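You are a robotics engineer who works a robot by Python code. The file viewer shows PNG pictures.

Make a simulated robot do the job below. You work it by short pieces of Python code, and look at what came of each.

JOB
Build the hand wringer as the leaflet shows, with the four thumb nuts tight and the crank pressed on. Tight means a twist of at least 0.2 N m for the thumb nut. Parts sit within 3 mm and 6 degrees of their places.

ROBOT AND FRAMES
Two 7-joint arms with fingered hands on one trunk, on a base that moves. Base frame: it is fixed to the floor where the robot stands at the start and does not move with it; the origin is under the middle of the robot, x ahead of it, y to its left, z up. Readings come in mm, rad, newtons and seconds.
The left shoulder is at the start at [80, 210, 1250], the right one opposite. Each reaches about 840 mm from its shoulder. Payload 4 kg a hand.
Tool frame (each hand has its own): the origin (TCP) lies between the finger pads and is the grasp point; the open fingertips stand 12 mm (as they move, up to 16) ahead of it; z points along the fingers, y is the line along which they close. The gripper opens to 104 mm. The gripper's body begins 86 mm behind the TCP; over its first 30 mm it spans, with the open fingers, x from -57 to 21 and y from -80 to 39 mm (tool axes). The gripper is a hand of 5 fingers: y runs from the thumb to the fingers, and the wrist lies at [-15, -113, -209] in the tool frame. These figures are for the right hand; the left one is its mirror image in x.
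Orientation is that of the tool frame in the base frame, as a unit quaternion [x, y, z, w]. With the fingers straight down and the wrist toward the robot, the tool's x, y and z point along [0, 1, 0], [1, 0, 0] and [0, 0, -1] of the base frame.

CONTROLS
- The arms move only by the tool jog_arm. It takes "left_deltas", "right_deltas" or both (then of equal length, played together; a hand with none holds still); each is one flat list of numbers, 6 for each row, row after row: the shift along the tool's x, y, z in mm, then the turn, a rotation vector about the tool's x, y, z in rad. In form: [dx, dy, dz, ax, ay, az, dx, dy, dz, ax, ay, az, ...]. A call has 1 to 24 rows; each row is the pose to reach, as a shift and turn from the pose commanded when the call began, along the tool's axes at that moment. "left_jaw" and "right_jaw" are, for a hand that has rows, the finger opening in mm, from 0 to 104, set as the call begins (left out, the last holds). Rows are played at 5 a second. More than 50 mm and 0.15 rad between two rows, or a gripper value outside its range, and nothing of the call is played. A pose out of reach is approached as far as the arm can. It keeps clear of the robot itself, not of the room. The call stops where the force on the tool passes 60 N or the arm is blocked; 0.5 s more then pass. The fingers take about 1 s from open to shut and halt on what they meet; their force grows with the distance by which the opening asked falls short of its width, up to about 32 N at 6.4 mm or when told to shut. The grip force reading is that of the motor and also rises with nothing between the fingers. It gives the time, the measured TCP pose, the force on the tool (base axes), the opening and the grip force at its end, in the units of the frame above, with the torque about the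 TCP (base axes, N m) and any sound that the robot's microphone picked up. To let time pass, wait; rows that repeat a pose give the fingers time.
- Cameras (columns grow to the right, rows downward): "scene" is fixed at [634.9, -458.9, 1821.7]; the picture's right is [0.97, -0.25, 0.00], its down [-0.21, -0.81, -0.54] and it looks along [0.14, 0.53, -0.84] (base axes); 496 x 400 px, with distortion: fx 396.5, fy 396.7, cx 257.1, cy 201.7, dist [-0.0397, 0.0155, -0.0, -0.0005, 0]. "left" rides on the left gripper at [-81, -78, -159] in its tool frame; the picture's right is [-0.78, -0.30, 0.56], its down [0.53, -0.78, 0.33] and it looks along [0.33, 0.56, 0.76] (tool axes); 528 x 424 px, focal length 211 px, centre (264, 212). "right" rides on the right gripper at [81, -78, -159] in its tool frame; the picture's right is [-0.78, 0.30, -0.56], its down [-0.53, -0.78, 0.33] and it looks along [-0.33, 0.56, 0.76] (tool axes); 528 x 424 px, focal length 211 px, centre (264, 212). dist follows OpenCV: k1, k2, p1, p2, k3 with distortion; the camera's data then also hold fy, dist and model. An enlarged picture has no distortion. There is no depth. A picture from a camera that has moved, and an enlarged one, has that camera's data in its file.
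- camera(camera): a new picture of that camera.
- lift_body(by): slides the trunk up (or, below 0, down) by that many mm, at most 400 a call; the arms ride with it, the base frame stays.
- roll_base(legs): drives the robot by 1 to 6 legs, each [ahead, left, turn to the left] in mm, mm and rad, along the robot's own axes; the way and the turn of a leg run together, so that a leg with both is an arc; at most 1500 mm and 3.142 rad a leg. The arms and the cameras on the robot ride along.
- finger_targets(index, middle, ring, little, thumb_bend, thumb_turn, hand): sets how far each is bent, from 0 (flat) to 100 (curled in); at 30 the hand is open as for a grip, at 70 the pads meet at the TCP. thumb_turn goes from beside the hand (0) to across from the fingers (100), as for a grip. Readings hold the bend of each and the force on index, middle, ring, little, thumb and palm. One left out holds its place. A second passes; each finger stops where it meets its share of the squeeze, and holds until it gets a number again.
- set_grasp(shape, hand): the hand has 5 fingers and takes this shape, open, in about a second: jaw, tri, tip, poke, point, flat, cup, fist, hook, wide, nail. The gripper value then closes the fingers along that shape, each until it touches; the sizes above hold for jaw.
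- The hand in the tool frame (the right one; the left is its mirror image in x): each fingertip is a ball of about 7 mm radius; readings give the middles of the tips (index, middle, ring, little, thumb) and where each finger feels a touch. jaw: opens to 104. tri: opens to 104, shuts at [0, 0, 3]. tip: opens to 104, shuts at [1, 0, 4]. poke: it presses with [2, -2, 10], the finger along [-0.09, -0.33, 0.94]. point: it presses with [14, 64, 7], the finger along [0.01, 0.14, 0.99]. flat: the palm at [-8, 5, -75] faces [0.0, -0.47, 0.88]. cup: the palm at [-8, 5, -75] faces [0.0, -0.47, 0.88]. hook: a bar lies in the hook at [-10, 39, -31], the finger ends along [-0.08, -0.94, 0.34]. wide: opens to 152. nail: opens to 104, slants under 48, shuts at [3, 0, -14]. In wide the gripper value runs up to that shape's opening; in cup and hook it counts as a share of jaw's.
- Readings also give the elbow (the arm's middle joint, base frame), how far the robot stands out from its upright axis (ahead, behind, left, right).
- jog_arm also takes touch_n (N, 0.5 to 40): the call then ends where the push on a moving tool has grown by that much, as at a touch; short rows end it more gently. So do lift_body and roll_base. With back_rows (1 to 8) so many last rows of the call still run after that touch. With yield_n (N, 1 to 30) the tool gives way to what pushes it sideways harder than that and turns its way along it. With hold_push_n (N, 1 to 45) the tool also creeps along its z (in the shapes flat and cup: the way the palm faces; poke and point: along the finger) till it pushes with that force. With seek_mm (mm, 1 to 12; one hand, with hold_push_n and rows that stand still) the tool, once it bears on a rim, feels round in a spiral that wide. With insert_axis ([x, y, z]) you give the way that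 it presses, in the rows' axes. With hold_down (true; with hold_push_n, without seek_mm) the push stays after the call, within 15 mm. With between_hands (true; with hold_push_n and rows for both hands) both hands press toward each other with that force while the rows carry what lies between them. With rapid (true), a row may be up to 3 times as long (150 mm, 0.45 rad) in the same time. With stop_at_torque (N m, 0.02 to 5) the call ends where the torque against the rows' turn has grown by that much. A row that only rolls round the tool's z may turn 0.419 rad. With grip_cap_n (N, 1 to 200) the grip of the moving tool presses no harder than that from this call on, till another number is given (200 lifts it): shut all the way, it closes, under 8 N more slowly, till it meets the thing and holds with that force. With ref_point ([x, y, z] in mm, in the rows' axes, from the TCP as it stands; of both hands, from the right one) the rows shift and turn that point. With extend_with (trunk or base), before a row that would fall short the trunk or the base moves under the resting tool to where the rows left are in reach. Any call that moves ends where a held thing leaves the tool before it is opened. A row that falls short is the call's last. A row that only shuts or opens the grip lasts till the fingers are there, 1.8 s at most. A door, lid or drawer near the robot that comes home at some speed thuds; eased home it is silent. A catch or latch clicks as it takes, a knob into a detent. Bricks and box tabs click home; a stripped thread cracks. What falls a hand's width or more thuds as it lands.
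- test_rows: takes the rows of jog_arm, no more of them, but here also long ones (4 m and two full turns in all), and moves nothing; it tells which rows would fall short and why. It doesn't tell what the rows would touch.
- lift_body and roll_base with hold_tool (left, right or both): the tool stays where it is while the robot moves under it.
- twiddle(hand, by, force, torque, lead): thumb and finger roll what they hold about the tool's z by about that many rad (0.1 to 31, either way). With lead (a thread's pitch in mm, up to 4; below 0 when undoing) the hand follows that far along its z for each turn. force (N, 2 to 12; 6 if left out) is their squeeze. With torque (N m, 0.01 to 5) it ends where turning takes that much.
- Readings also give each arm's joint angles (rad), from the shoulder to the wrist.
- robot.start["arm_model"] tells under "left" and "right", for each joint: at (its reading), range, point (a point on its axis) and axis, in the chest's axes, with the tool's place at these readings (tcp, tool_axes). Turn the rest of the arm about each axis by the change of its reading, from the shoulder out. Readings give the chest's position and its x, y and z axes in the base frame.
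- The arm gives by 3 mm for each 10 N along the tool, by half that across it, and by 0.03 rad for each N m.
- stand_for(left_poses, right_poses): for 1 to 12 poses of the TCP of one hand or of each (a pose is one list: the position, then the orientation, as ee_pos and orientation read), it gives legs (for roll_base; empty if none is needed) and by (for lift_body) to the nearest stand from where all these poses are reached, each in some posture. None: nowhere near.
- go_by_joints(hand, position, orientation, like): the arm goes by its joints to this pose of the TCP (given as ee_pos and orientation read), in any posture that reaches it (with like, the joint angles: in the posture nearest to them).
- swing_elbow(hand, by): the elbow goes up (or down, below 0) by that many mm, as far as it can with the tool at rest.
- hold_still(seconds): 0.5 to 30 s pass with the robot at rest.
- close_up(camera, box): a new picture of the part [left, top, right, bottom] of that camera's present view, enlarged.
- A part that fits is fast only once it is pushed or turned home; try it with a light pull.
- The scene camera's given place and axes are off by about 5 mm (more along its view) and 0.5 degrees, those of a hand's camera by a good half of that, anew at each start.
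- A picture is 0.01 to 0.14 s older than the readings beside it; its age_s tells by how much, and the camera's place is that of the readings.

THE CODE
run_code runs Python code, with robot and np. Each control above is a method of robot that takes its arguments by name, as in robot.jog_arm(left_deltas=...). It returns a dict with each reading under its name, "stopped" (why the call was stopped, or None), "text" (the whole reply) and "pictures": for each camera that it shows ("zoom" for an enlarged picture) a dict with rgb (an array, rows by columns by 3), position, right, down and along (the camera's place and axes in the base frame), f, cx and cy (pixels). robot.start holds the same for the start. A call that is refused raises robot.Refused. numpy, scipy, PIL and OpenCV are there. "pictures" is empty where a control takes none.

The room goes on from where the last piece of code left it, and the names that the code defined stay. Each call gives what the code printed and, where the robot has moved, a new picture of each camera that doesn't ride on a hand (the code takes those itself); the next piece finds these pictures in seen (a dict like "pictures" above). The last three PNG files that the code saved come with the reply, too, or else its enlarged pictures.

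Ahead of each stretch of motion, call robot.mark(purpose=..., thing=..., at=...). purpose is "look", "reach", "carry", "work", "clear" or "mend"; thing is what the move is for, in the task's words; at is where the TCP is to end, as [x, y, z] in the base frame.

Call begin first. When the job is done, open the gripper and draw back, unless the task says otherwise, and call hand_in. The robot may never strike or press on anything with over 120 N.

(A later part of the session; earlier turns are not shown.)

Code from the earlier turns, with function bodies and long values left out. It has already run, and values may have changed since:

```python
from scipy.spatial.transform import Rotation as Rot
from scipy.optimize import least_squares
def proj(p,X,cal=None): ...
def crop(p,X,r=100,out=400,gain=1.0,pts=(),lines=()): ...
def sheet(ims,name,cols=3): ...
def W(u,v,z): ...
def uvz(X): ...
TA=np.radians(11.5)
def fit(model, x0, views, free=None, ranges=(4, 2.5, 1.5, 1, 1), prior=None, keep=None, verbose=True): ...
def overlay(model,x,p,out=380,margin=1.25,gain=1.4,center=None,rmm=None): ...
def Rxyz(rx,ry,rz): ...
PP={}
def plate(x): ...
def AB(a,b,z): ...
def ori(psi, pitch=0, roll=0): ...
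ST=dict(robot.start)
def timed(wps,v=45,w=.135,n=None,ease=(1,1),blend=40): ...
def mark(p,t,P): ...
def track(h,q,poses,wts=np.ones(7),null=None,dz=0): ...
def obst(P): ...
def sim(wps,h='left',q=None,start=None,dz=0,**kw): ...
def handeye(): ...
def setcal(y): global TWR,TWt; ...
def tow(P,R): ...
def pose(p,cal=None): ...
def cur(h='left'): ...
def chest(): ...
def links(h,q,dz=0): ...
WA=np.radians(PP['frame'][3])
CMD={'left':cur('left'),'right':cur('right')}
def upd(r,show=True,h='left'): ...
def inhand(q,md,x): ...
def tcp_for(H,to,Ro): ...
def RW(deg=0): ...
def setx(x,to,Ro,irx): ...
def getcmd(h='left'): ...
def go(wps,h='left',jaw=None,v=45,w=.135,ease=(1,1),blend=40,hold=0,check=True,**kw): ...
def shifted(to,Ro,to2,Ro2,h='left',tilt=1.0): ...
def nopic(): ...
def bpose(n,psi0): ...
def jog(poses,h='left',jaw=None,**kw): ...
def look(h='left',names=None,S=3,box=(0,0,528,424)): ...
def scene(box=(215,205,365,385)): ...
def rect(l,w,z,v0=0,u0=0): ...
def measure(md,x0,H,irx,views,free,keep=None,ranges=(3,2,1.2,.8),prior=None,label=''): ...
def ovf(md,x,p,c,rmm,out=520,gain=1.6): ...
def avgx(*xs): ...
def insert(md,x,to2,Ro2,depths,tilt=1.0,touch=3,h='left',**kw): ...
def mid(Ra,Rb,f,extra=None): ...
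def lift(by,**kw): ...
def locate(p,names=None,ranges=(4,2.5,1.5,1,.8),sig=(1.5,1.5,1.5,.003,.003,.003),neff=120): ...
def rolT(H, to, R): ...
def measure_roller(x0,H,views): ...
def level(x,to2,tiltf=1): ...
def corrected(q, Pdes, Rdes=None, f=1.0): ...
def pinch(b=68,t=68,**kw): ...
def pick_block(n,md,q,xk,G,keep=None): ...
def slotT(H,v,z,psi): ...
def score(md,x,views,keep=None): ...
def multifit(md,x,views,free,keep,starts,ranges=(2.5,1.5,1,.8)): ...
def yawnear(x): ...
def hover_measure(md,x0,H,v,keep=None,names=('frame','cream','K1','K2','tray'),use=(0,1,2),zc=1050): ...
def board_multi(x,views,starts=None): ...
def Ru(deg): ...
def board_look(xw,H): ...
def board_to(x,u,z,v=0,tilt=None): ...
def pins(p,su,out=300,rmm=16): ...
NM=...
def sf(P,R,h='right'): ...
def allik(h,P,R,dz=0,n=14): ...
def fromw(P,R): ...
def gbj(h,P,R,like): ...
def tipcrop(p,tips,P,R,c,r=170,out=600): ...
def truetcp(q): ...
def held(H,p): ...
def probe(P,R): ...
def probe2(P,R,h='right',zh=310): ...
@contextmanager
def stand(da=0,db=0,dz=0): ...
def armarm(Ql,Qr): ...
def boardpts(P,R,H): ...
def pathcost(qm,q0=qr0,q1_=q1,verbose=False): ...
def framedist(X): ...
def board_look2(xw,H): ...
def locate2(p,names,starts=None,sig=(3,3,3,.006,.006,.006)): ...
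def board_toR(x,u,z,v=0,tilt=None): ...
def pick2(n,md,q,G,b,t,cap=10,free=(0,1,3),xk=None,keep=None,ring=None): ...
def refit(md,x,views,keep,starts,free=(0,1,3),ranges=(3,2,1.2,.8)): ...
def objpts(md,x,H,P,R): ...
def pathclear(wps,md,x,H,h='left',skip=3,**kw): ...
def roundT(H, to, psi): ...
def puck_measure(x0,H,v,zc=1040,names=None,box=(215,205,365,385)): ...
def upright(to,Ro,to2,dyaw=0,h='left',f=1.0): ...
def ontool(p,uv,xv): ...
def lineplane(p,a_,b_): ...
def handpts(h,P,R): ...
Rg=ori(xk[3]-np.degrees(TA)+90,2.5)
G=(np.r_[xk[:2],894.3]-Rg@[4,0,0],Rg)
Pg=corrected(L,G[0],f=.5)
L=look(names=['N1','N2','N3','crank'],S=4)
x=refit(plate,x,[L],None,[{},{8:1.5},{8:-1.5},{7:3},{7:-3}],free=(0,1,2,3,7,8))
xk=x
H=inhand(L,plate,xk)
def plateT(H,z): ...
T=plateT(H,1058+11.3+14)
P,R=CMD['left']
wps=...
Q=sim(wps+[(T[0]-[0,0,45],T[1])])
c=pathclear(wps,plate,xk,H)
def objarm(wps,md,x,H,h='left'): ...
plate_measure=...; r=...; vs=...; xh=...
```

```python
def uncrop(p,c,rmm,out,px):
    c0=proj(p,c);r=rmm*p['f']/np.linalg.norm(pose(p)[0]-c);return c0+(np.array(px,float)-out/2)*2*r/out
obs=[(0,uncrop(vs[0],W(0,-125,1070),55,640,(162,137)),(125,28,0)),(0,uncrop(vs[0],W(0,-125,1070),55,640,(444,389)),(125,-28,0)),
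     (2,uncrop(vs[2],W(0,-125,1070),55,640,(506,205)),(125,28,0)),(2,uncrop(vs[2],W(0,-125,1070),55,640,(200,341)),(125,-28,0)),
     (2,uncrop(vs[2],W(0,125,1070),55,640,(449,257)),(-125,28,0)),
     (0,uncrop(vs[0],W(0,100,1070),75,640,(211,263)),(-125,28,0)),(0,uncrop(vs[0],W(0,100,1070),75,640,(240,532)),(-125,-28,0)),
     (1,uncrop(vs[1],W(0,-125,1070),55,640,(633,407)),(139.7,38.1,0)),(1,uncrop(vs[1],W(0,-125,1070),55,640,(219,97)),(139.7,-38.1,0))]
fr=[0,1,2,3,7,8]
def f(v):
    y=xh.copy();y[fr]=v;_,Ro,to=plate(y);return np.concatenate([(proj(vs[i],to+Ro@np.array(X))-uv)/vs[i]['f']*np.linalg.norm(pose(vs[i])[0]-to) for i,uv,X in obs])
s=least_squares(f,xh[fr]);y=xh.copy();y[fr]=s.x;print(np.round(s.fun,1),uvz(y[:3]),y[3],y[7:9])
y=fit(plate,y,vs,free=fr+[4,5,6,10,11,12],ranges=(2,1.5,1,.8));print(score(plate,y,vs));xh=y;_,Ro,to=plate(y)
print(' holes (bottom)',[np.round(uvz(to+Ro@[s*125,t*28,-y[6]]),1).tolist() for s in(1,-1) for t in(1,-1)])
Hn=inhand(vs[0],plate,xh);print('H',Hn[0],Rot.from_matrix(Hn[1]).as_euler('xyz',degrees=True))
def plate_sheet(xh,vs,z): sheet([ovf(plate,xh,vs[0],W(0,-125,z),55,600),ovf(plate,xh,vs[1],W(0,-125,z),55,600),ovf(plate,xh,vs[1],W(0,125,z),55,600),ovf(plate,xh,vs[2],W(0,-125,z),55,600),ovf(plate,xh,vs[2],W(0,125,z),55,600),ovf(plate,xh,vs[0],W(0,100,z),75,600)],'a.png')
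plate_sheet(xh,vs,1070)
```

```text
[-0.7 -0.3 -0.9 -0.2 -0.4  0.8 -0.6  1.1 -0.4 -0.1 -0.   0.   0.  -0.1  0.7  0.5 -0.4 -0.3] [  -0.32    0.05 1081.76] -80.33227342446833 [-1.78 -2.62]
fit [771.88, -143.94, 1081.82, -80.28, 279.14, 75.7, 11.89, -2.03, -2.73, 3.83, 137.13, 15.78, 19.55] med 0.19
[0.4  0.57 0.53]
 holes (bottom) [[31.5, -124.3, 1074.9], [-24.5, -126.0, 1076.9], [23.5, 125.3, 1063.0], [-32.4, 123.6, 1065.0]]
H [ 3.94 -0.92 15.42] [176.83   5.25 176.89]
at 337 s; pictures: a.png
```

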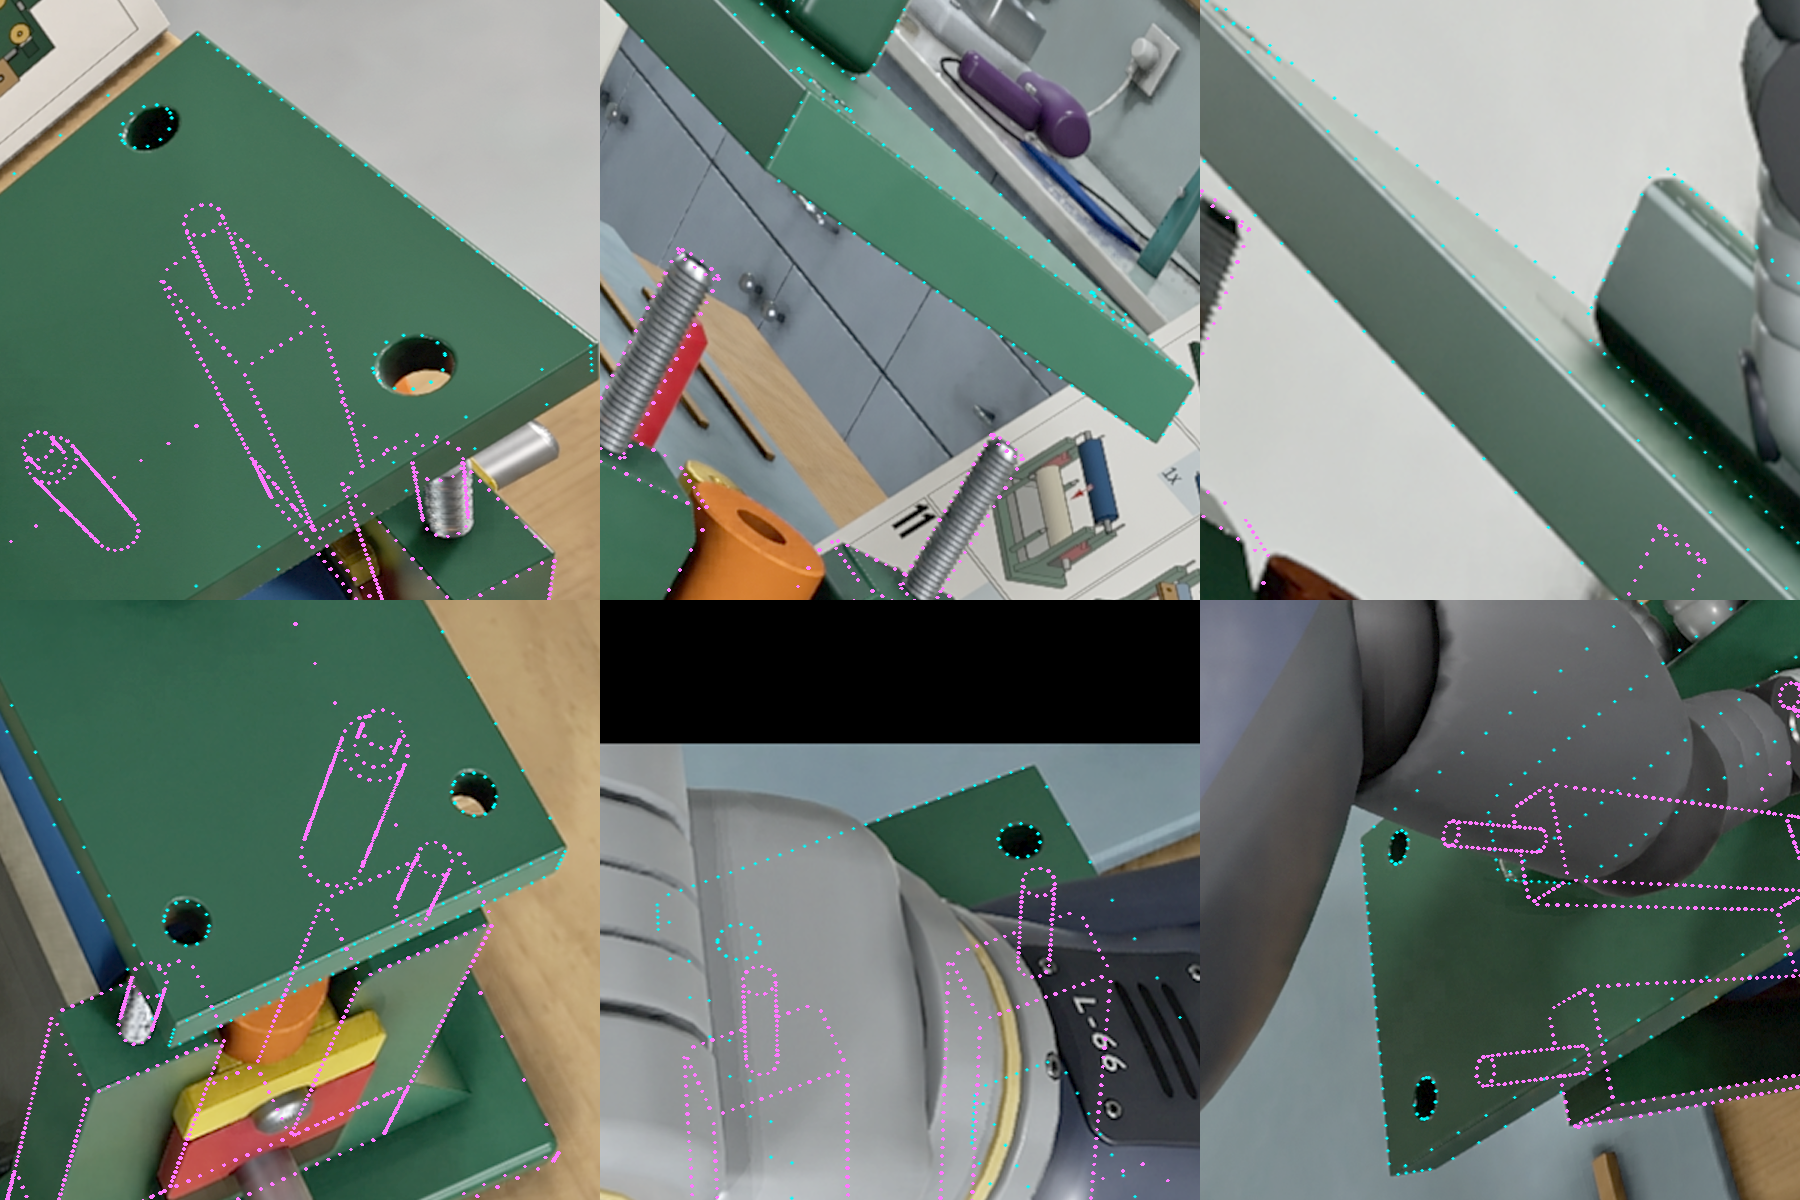

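```python
def plate_to(x,zb,du=0,dv=0):
    _,Ro,to=plate(x);c=to+Ro@[0,0,-x[6]];Rn=RW(90*np.sign(np.sin(np.radians(x[3])-WA)));D=Rn@Ro.T;P,R=CMD['left'];return W(du,dv,zb)+D@(P-c),D@R
T=plate_to(xh,1063);P,R=CMD['left']
r=go([(np.r_[T[0][:2],P[2]-1],T[1],2),T],v=4,w=.025,check=False,grip_cap_n=28,touch_n=4)
print(ST['left_touch'])
xh,vs=plate_measure(xh,Hn,starts=[{},{8:-1},{8:-2},{3:.7},{3:.7,8:-1},{3:1.4,8:-2},{3:-.7}]);plate_sheet(xh,vs,1065)
Hn=inhand(vs[0],plate,xh);print('H',Hn[0],Rot.from_matrix(Hn[1]).as_euler('xyz',degrees=True))
```

```text
t 338.7 | ab [ 727.  -301.6 1089. ] uvz [  -0.3   -6.5 1089. ] F [-0.1, -0.5, -8.4] w 9.8 ff [14.8, 6.2, 2.0, 0.0, 23.0, 0.1] el [ 368. -171. 1150.]
   meas-cmd [ 0.16 -1.19 -0.63] mrad [1.9 5.3 2.8]
[[-4.5, 9.2, 3.4], [9.8, 8.2, 3.7], [26.8, 5.0, -0.6], None, [0.4, -9.4, 2.8]]
  locate left n 1131 inl 0.40   true-meas [0.18 0.54 0.97] [-4.  -3.8 -0.8]
  locate right n 1682 inl 0.50   true-meas [ 1.15 -1.05  0.27] [ 3.8 -5.1  1.2]
 predicted [  -0.1    -0.7  1074.97] -89.72536710092452 [-0.37 -0.47]
  refit [([0.61, 0.56, 0.53], [771.64, -145.53, 1074.18, -78.91, -0.53, -1.14]), ([0.24, 0.44, 0.25], [773.23, -145.59, 1074.2, -80.83, -0.07, -1.16])]
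 holes (bottom) [[34.3, -124.7, 1064.5], [-21.6, -127.9, 1065.0], [20.4, 124.8, 1059.6], [-35.6, 121.7, 1060.1]]
H [ 3.29 -1.36 16.14] [176.43   5.77 173.92]
at 339 s; pictures: scene, a.png
```

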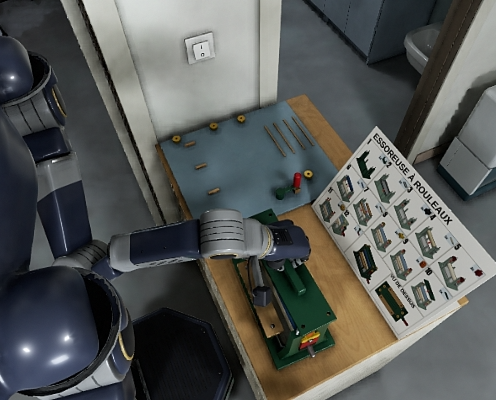

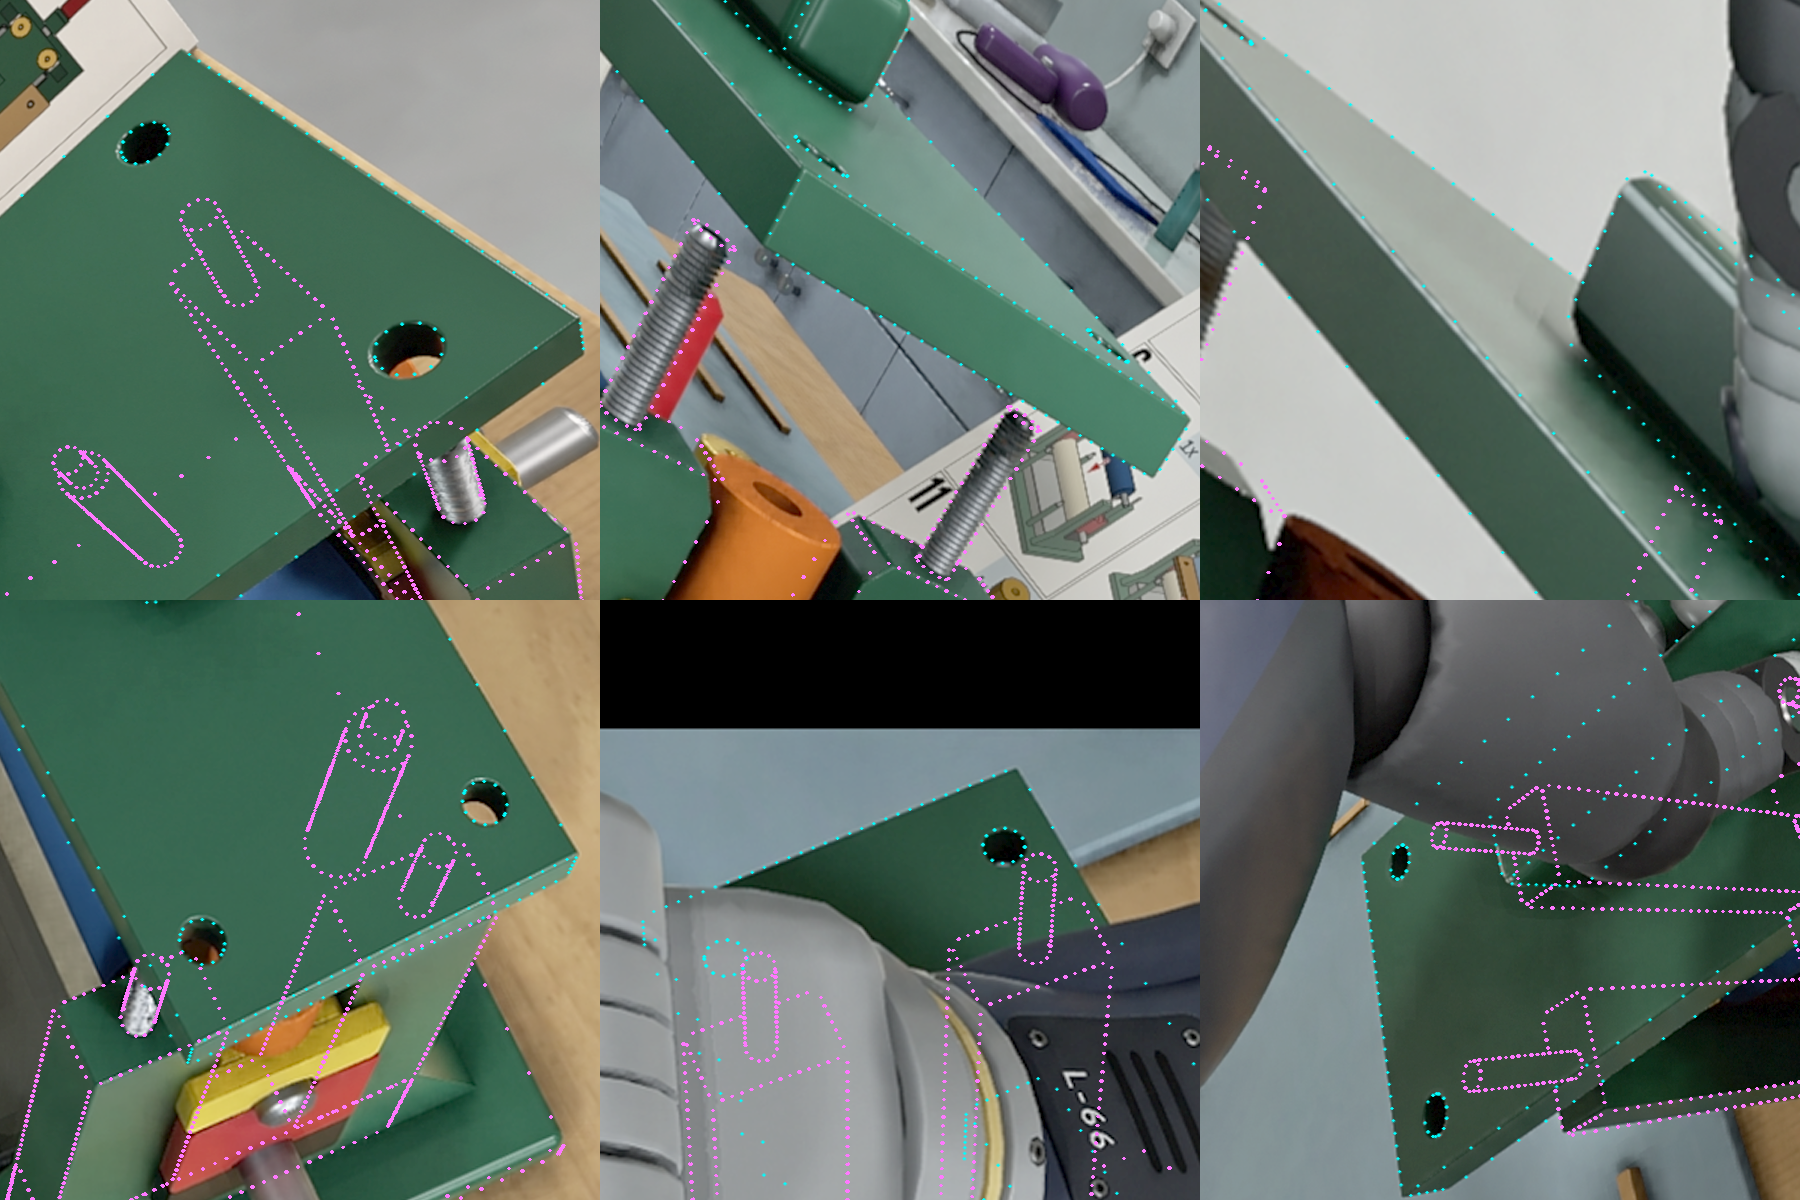

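```python
T=plate_to(xh,1062.5);P,R=CMD['left']
r=go([T],v=4,w=.03,check=False,touch_n=4)
print(ST['left_touch'],ST['left_fingertips'])
xh,vs=plate_measure(xh,Hn,starts=[{},{8:-1},{3:.7},{3:.7,8:-1},{3:1.4},{3:2.2},{3:-.7}]);plate_sheet(xh,vs,1065)
Hn=inhand(vs[0],plate,xh);print('H',Hn[0],Rot.from_matrix(Hn[1]).as_euler('xyz',degrees=True))
```

```text
t 340.1 | ab [ 727.9 -299.9 1090. ] uvz [   0.4   -4.7 1090. ] F [-0.2, -0.1, -8.1] w 9.7 ff [15.0, 6.3, 2.0, 0.0, 23.2, 0.0] el [ 368. -167. 1146.]
   meas-cmd [ 0.63 -0.27  0.14] mrad [2.4 3.3 0.6]
[[-3.7, 8.5, 3.6], [8.9, 7.7, 3.3], [27.2, 6.2, 1.1], None, [0.5, -9.9, 3.5]] [[-4.0, 13.5, 4.0], [9.3, 11.9, 3.7], [26.2, 11.0, 0.3], [42.5, 9.3, -12.1], [-1.7, -14.0, 1.8]]
  locate left n 1115 inl 0.41   true-meas [-0.26  0.65 -0.18] [ 7.7 -8.3 -1.4]
  locate right n 1687 inl 0.49   true-meas [ 1.08 -0.98  0.24] [ 4.  -5.   1.2]
 predicted [   0.36    1.21 1074.09] -90.15817633266894 [0.46 0.64]
  refit [([0.44, 0.51, 0.39], [772.27, -142.84, 1074.33, -82.21, 0.56, -0.74]), ([0.44, 0.51, 0.38], [772.25, -142.84, 1074.34, -82.22, 0.53, -0.75])]
 holes (bottom) [[28.4, -123.9, 1064.3], [-27.6, -123.8, 1063.8], [28.8, 126.1, 1061.1], [-27.2, 126.2, 1060.6]]
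H [ 3.42 -1.26 15.91] [176.5    7.14 173.76]
at 340 s; pictures: scene, a.png
```

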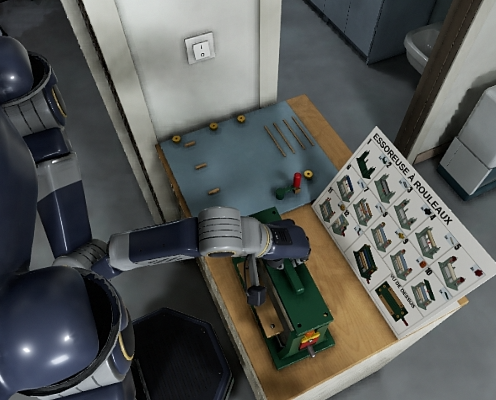

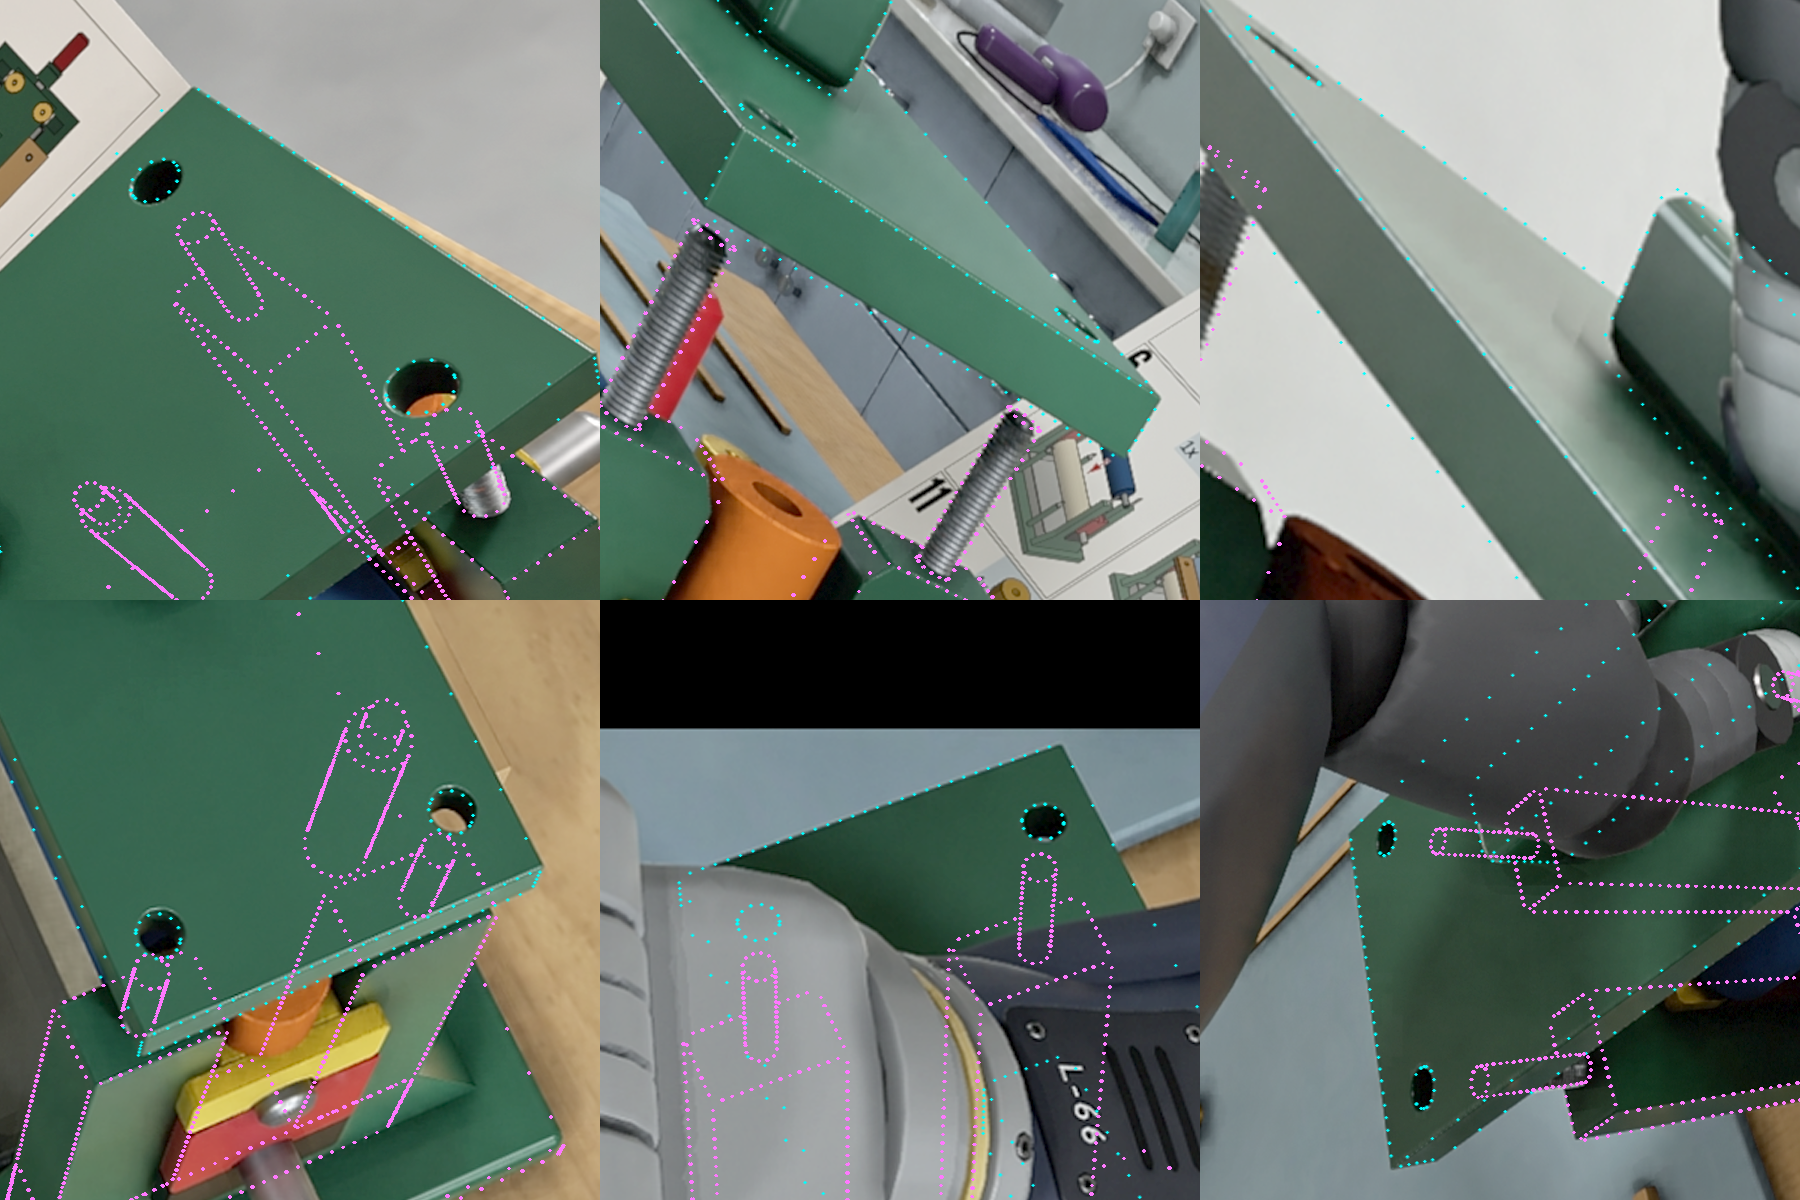

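```python
y=refit(plate,xh,vs[1:],None,[{},{8:-.5},{8:.5},{7:-1},{7:1},{2:.7},{2:.7,8:.5},{2:.7,7:-1}],free=(0,1,2,3,7,8),ranges=(2,1.2,.8));_,Ro,to=plate(y)
print(' holes (bottom)',[np.round(uvz(to+Ro@[s*125,t*28,-y[6]]),1).tolist() for s in(1,-1) for t in(1,-1)])
plate_sheet(y,vs,1065)
```

```text
refit [([0.54, 0.55], [772.64, -142.7, 1074.46, -82.19, 0.1, -0.9]), ([0.53, 0.56], [772.64, -142.7, 1074.46, -82.19, 0.11, -0.91])]
 holes (bottom) [[28.7, -123.8, 1064.6], [-27.3, -123.7, 1064.5], [29.0, 126.2, 1060.7], [-27.0, 126.2, 1060.6]]
at 340 s; pictures: a.png
```

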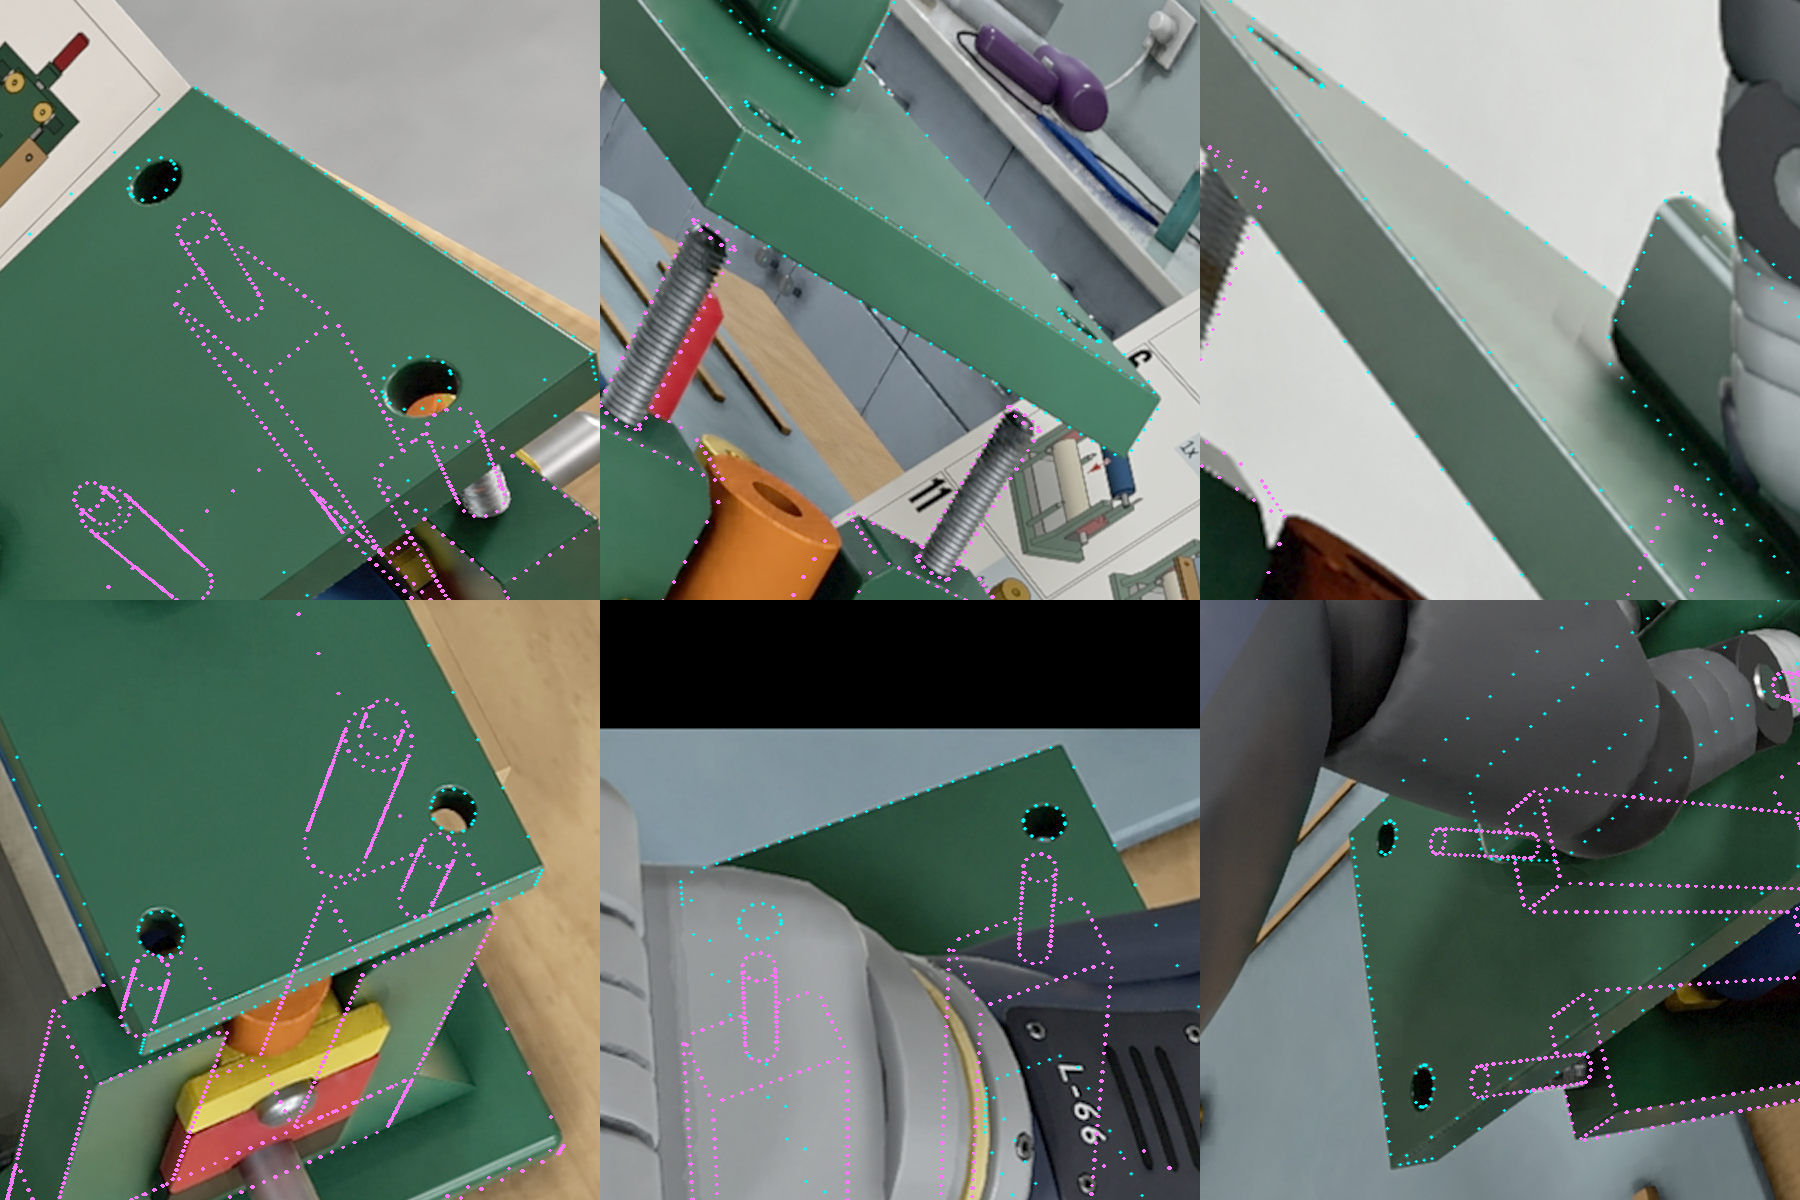

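```python
xh=y
T=plate_to(xh,1062.5)
r=jog([(T[0]-[0,0,d],T[1]) for d in (0,1.5,3.5,5.5,8,10.5,12)],touch_n=4)
print(ST['left_wrist_torque'])
Rr=look('right',NM,6,(0,0,264,212));Sx=scene();L=look(names=NM,S=4);vs=[L,Rr,Sx]
y=xh.copy();y[:3]=W(0,0,xh[2]-(1090-cur()[0][2]));y[3]=np.degrees(WA)-90;y[7:9]=0
y=refit(plate,y,vs[1:],None,[{},{8:-.7},{8:-1.5},{8:.7},{7:-1},{7:1}],free=(0,1,2,3,7,8));_,Ro,to=plate(y);xh=y
print(' holes (bottom)',[np.round(uvz(to+Ro@[s*125,t*28,-y[6]]),1).tolist() for s in(1,-1) for t in(1,-1)])
plate_sheet(y,vs,1058)
```

```text
t 342.0 | ab [ 727.6 -300.8 1077.7] uvz [   0.2   -5.6 1077.7] F [-1.2, 1.5, -8.7] w 9.2 ff [16.5, 6.1, 2.2, 0.1, 23.3, 0.1] el [ 369. -162. 1144.]
[-0.02, -0.01, 0.07]
  locate right n 1650 inl 0.49   true-meas [ 1.14 -1.11  0.41] [ 3.5 -5.4  1.1]
  locate left n 1117 inl 0.43   true-meas [-0.61 -0.29  0.95] [ 5.2 -9.7 -1. ]
  refit [([0.18, 0.23], [771.75, -143.25, 1061.61, -81.71, -1.56, -1.39]), ([0.19, 0.2], [772.17, -143.24, 1061.6, -81.95, -0.33, -1.08])]
 holes (bottom) [[28.4, -124.1, 1052.0], [-27.6, -124.5, 1053.5], [26.7, 125.8, 1045.9], [-29.3, 125.5, 1047.5]]
at 342 s; pictures: scene, a.png
```

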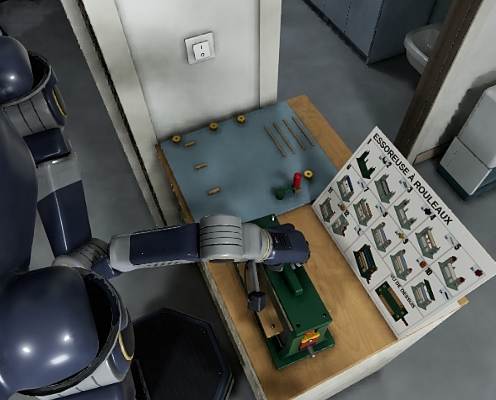

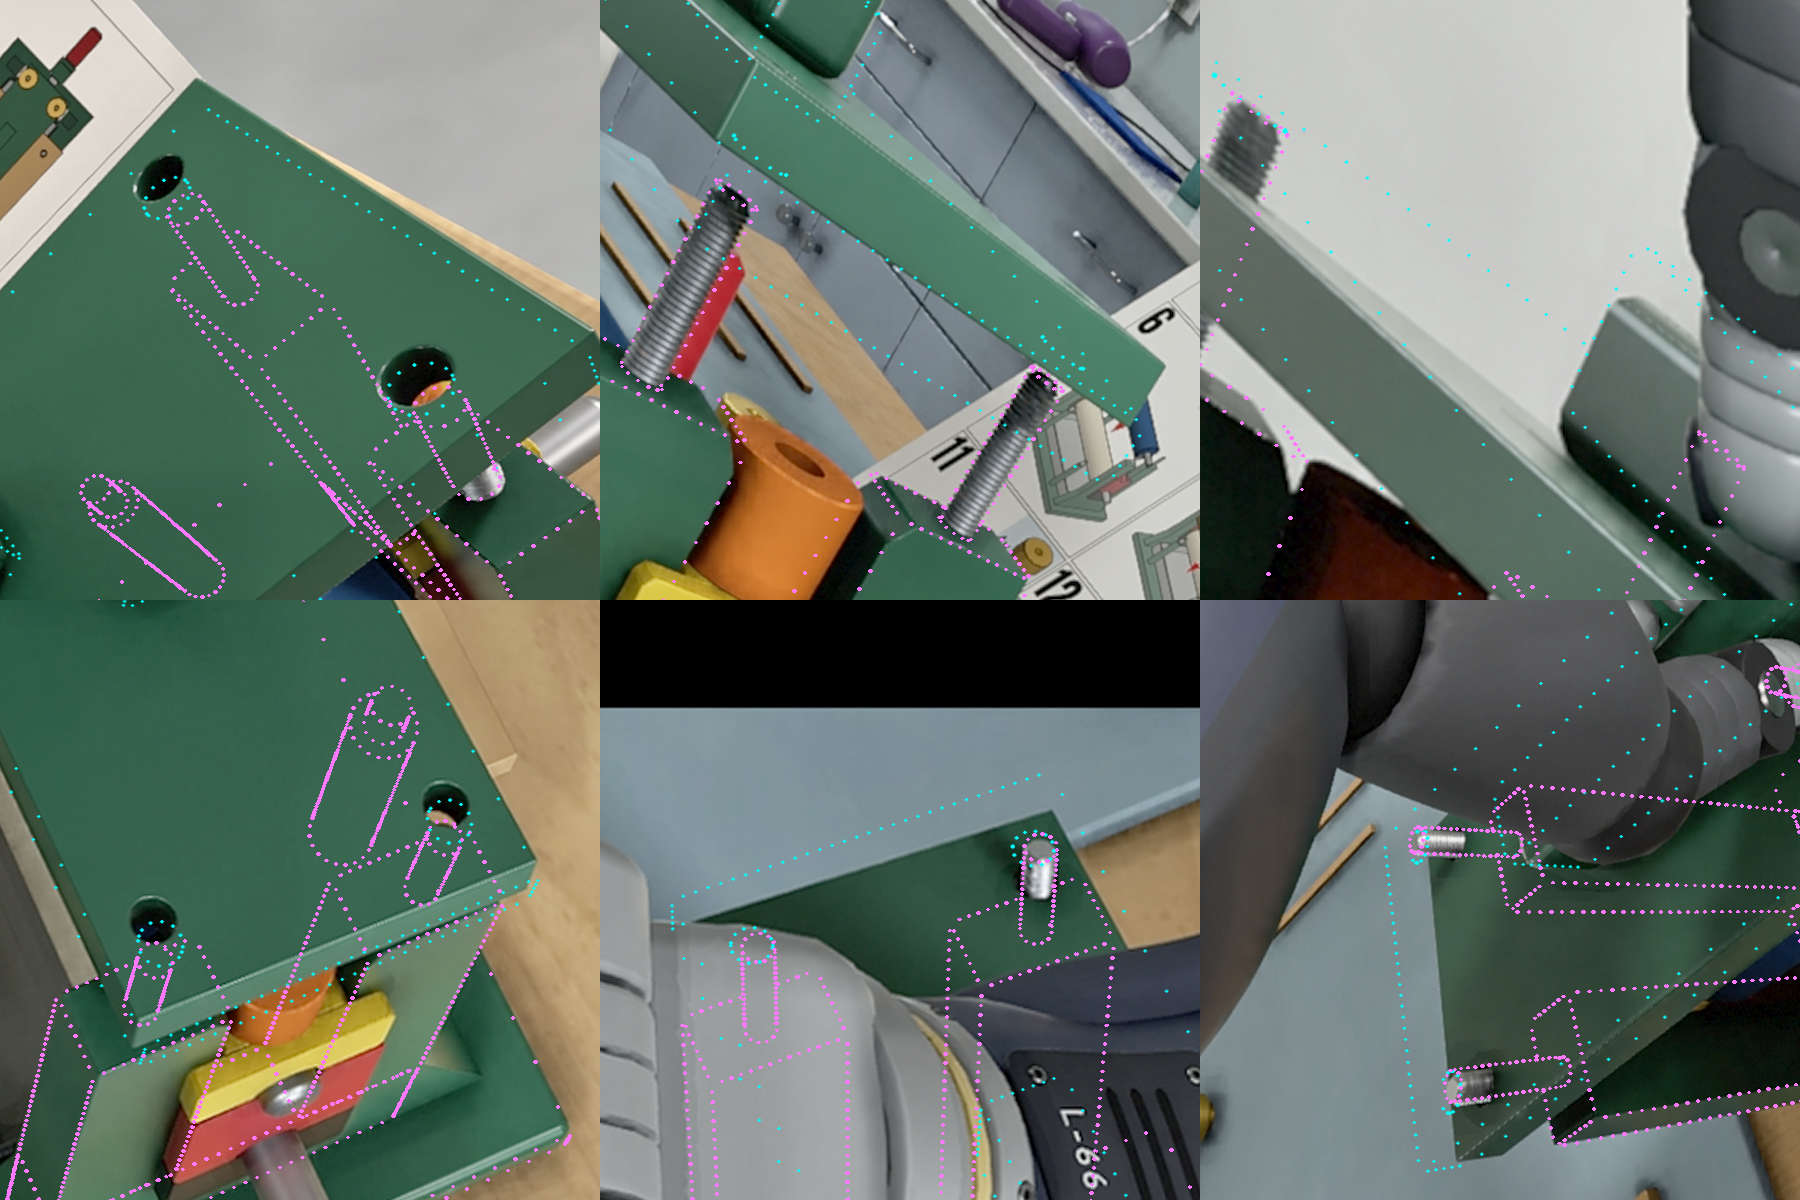

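```python
def plate_pts(x0,obs,vs):
    fr=[0,1,2,3,7,8]
    def f(v):
        y=x0.copy();y[fr]=v;_,Ro,to=plate(y);return np.concatenate([(proj(vs[i],to+Ro@np.array(X))-uv)/vs[i]['f']*np.linalg.norm(pose(vs[i])[0]-to) for i,uv,X in obs])
    s=least_squares(f,x0[fr]);y=x0.copy();y[fr]=s.x;print(np.round(s.fun,1));return y
def holes(y):
    _,Ro,to=plate(y);print(' holes (bottom)',[np.round(uvz(to+Ro@[s*125,t*28,-y[6]]),1).tolist() for s in(1,-1) for t in(1,-1)],'tilt',y[7:9])
cR,cL=W(0,-125,1058),W(0,125,1058)
obs=[(2,uncrop(vs[2],cR,55,600,(446,204)),(125,28,0)),(2,uncrop(vs[2],cR,55,600,(153,318)),(125,-28,0)),(2,uncrop(vs[2],cL,55,600,(452,211)),(-139.6,37.9,0)),
     (1,uncrop(vs[1],cR,55,600,(565,367)),(139.6,37.9,0)),(1,uncrop(vs[1],cR,55,600,(155,58)),(139.6,-37.9,0)),(0,uncrop(vs[0],W(0,100,1058),75,600,(256,560)),(-139.6,-37.9,0))]
y=plate_pts(xh,obs,vs);holes(y)
y=refit(plate,y,vs[1:],None,[{},{8:-.3},{8:.3},{7:-.7},{7:.7}],free=(0,1,2,3,7,8),ranges=(2,1.2,.8));holes(y);xh=y
Hn=inhand(vs[0],plate,xh);print('H',Hn[0],Rot.from_matrix(Hn[1]).as_euler('xyz',degrees=True),ST['left_touch'])
plate_sheet(y,vs,1058)
```

```text
[-0.6  0.1 -0.6  0.1  0.2 -0.3  0.   0.1  0.5  0.1  0.3  0.1]
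 holes (bottom) [[25.9, -124.1, 1060.8], [-30.0, -123.4, 1064.5], [27.0, 124.5, 1034.3], [-28.9, 125.1, 1038.0]] tilt [-3.8  -6.08]
  refit [([0.54, 0.56], [771.03, -142.97, 1061.83, -82.21, -3.49, -5.99]), ([0.53, 0.56], [771.03, -142.97, 1061.83, -82.22, -3.49, -5.99])]
 holes (bottom) [[26.2, -124.4, 1061.4], [-29.7, -124.0, 1064.8], [26.7, 124.2, 1035.3], [-29.2, 124.7, 1038.7]] tilt [-3.49 -5.99]
H [ 4.89 -2.12 17.45] [172.14  12.93 173.28] [[-4.8, 9.1, 4.0], [10.8, 7.7, 3.1], [26.2, 6.4, 5.1], None, [1.8, -10.0, 3.1]]
at 342 s; pictures: a.png
```

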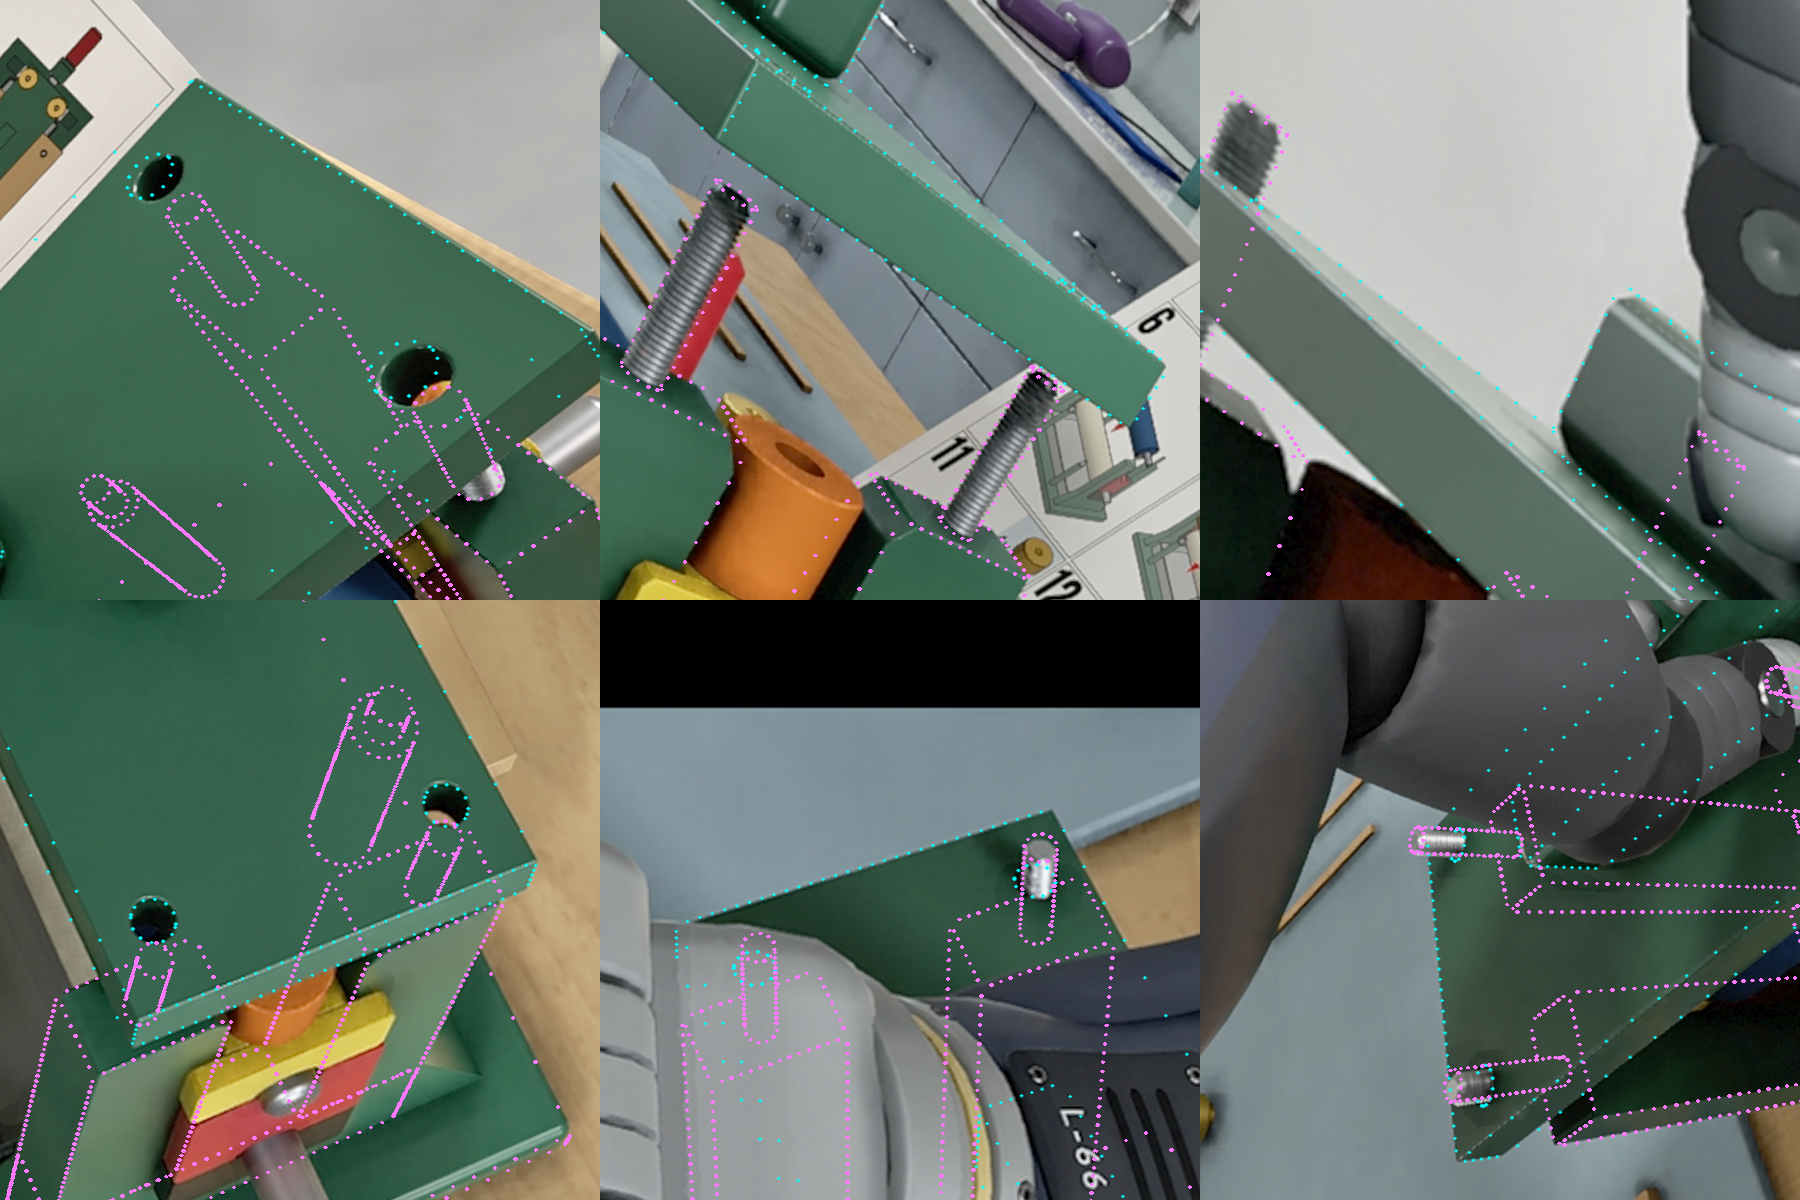

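```python
def plate_pose(zl,zr,du=0,dv=0):
    ry=-np.degrees(np.arcsin((zr-zl)/250));Rn=Rxyz(0,ry,np.degrees(WA)-90);cl=W(du,125+dv,zl)+(RW()@[0,-1,0])*(6*np.sin(np.radians(-ry)))
    return cl-Rn@[-125,0,-xh[6]],Rn
def plate_cmd(x,zl,zr,du=0,dv=0):
    _,Ro,to=plate(x);t2,Rn=plate_pose(zl,zr,du,dv);D=Rn@Ro.T;P,R=CMD['left'];return t2+D@(P-to),D@R
seq=[(1037.5,1063),(1037.5,1062),(1037.5,1060),(1037.5,1057.5),(1037.5,1055),(1037,1052),(1036.5,1049)]
ps=[plate_cmd(xh,a_,b_) for a_,b_ in seq]
print([np.round(uvz(p[0]),1).tolist() for p in [CMD['left']]+ps])
r=jog(ps,touch_n=6)
print(ST['left_wrist_torque'],ST['left_touch'])
Rr=look('right',NM,6,(0,0,264,212));Sx=scene();L=look(names=NM,S=4);vs=[L,Rr,Sx]
def plate_search(vs,zls,zrs):
    out=[]
    for zl in zls:
        for zr in zrs:
            for rx in (-3,0):
                y=setx(xh,*plate_pose(zl,zr),(7,8));y[7]=rx;y=fit(plate,y,vs[1:],free=[0,1,2,3,7,8],ranges=(3,2,1.2,.8),verbose=False);out.append((score(plate,y,vs[1:]).sum(),y))
    out.sort(key=lambda o:-o[0]);print([round(o[0],2) for o in out[:4]]);holes(out[0][1]);return out[0][1]
xh=plate_search(vs,(1029,1033,1037),(1048,1052,1056,1060));plate_sheet(xh,vs,1052)
```

```text
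[[-1.0, -5.9, 1077.6], [-1.1, -6.1, 1077.8], [-1.1, -6.2, 1077.3], [-1.1, -6.5, 1076.3], [-1.1, -6.8, 1074.9], [-1.1, -7.1, 1073.6], [-1.1, -7.4, 1071.8], [-1.1, -7.7, 1070.0]]
t 344.0 | ab [ 726.4 -302.4 1069.9] uvz [  -0.9   -7.3 1069.9] F [0.9, 1.1, -8.2] w 9.2 ff [14.6, 6.7, 2.7, 0.0, 22.8, 0.0] el [ 367. -148. 1130.]
[0.0, -0.05, -0.11] [[-3.5, 7.9, 4.4], [10.5, 6.6, 3.2], [29.0, 5.9, 5.9], None, [1.2, -9.4, 2.8]]
  locate right n 1608 inl 0.50   true-meas [ 1.33 -0.92  0.27] [ 3.5 -5.1  1.5]
  locate left n 1201 inl 0.41   true-meas [-0.21  0.14  0.43] [ 5.1 -9.9 -0.5]
[np.float64(1.09), np.float64(1.09), np.float64(1.09), np.float64(1.09)]
 holes (bottom) [[27.1, -125.8, 1046.5], [-28.9, -125.9, 1047.5], [26.6, 123.9, 1034.0], [-29.4, 123.8, 1034.9]] tilt [-0.99 -2.87]
at 344 s; pictures: scene, a.png
```

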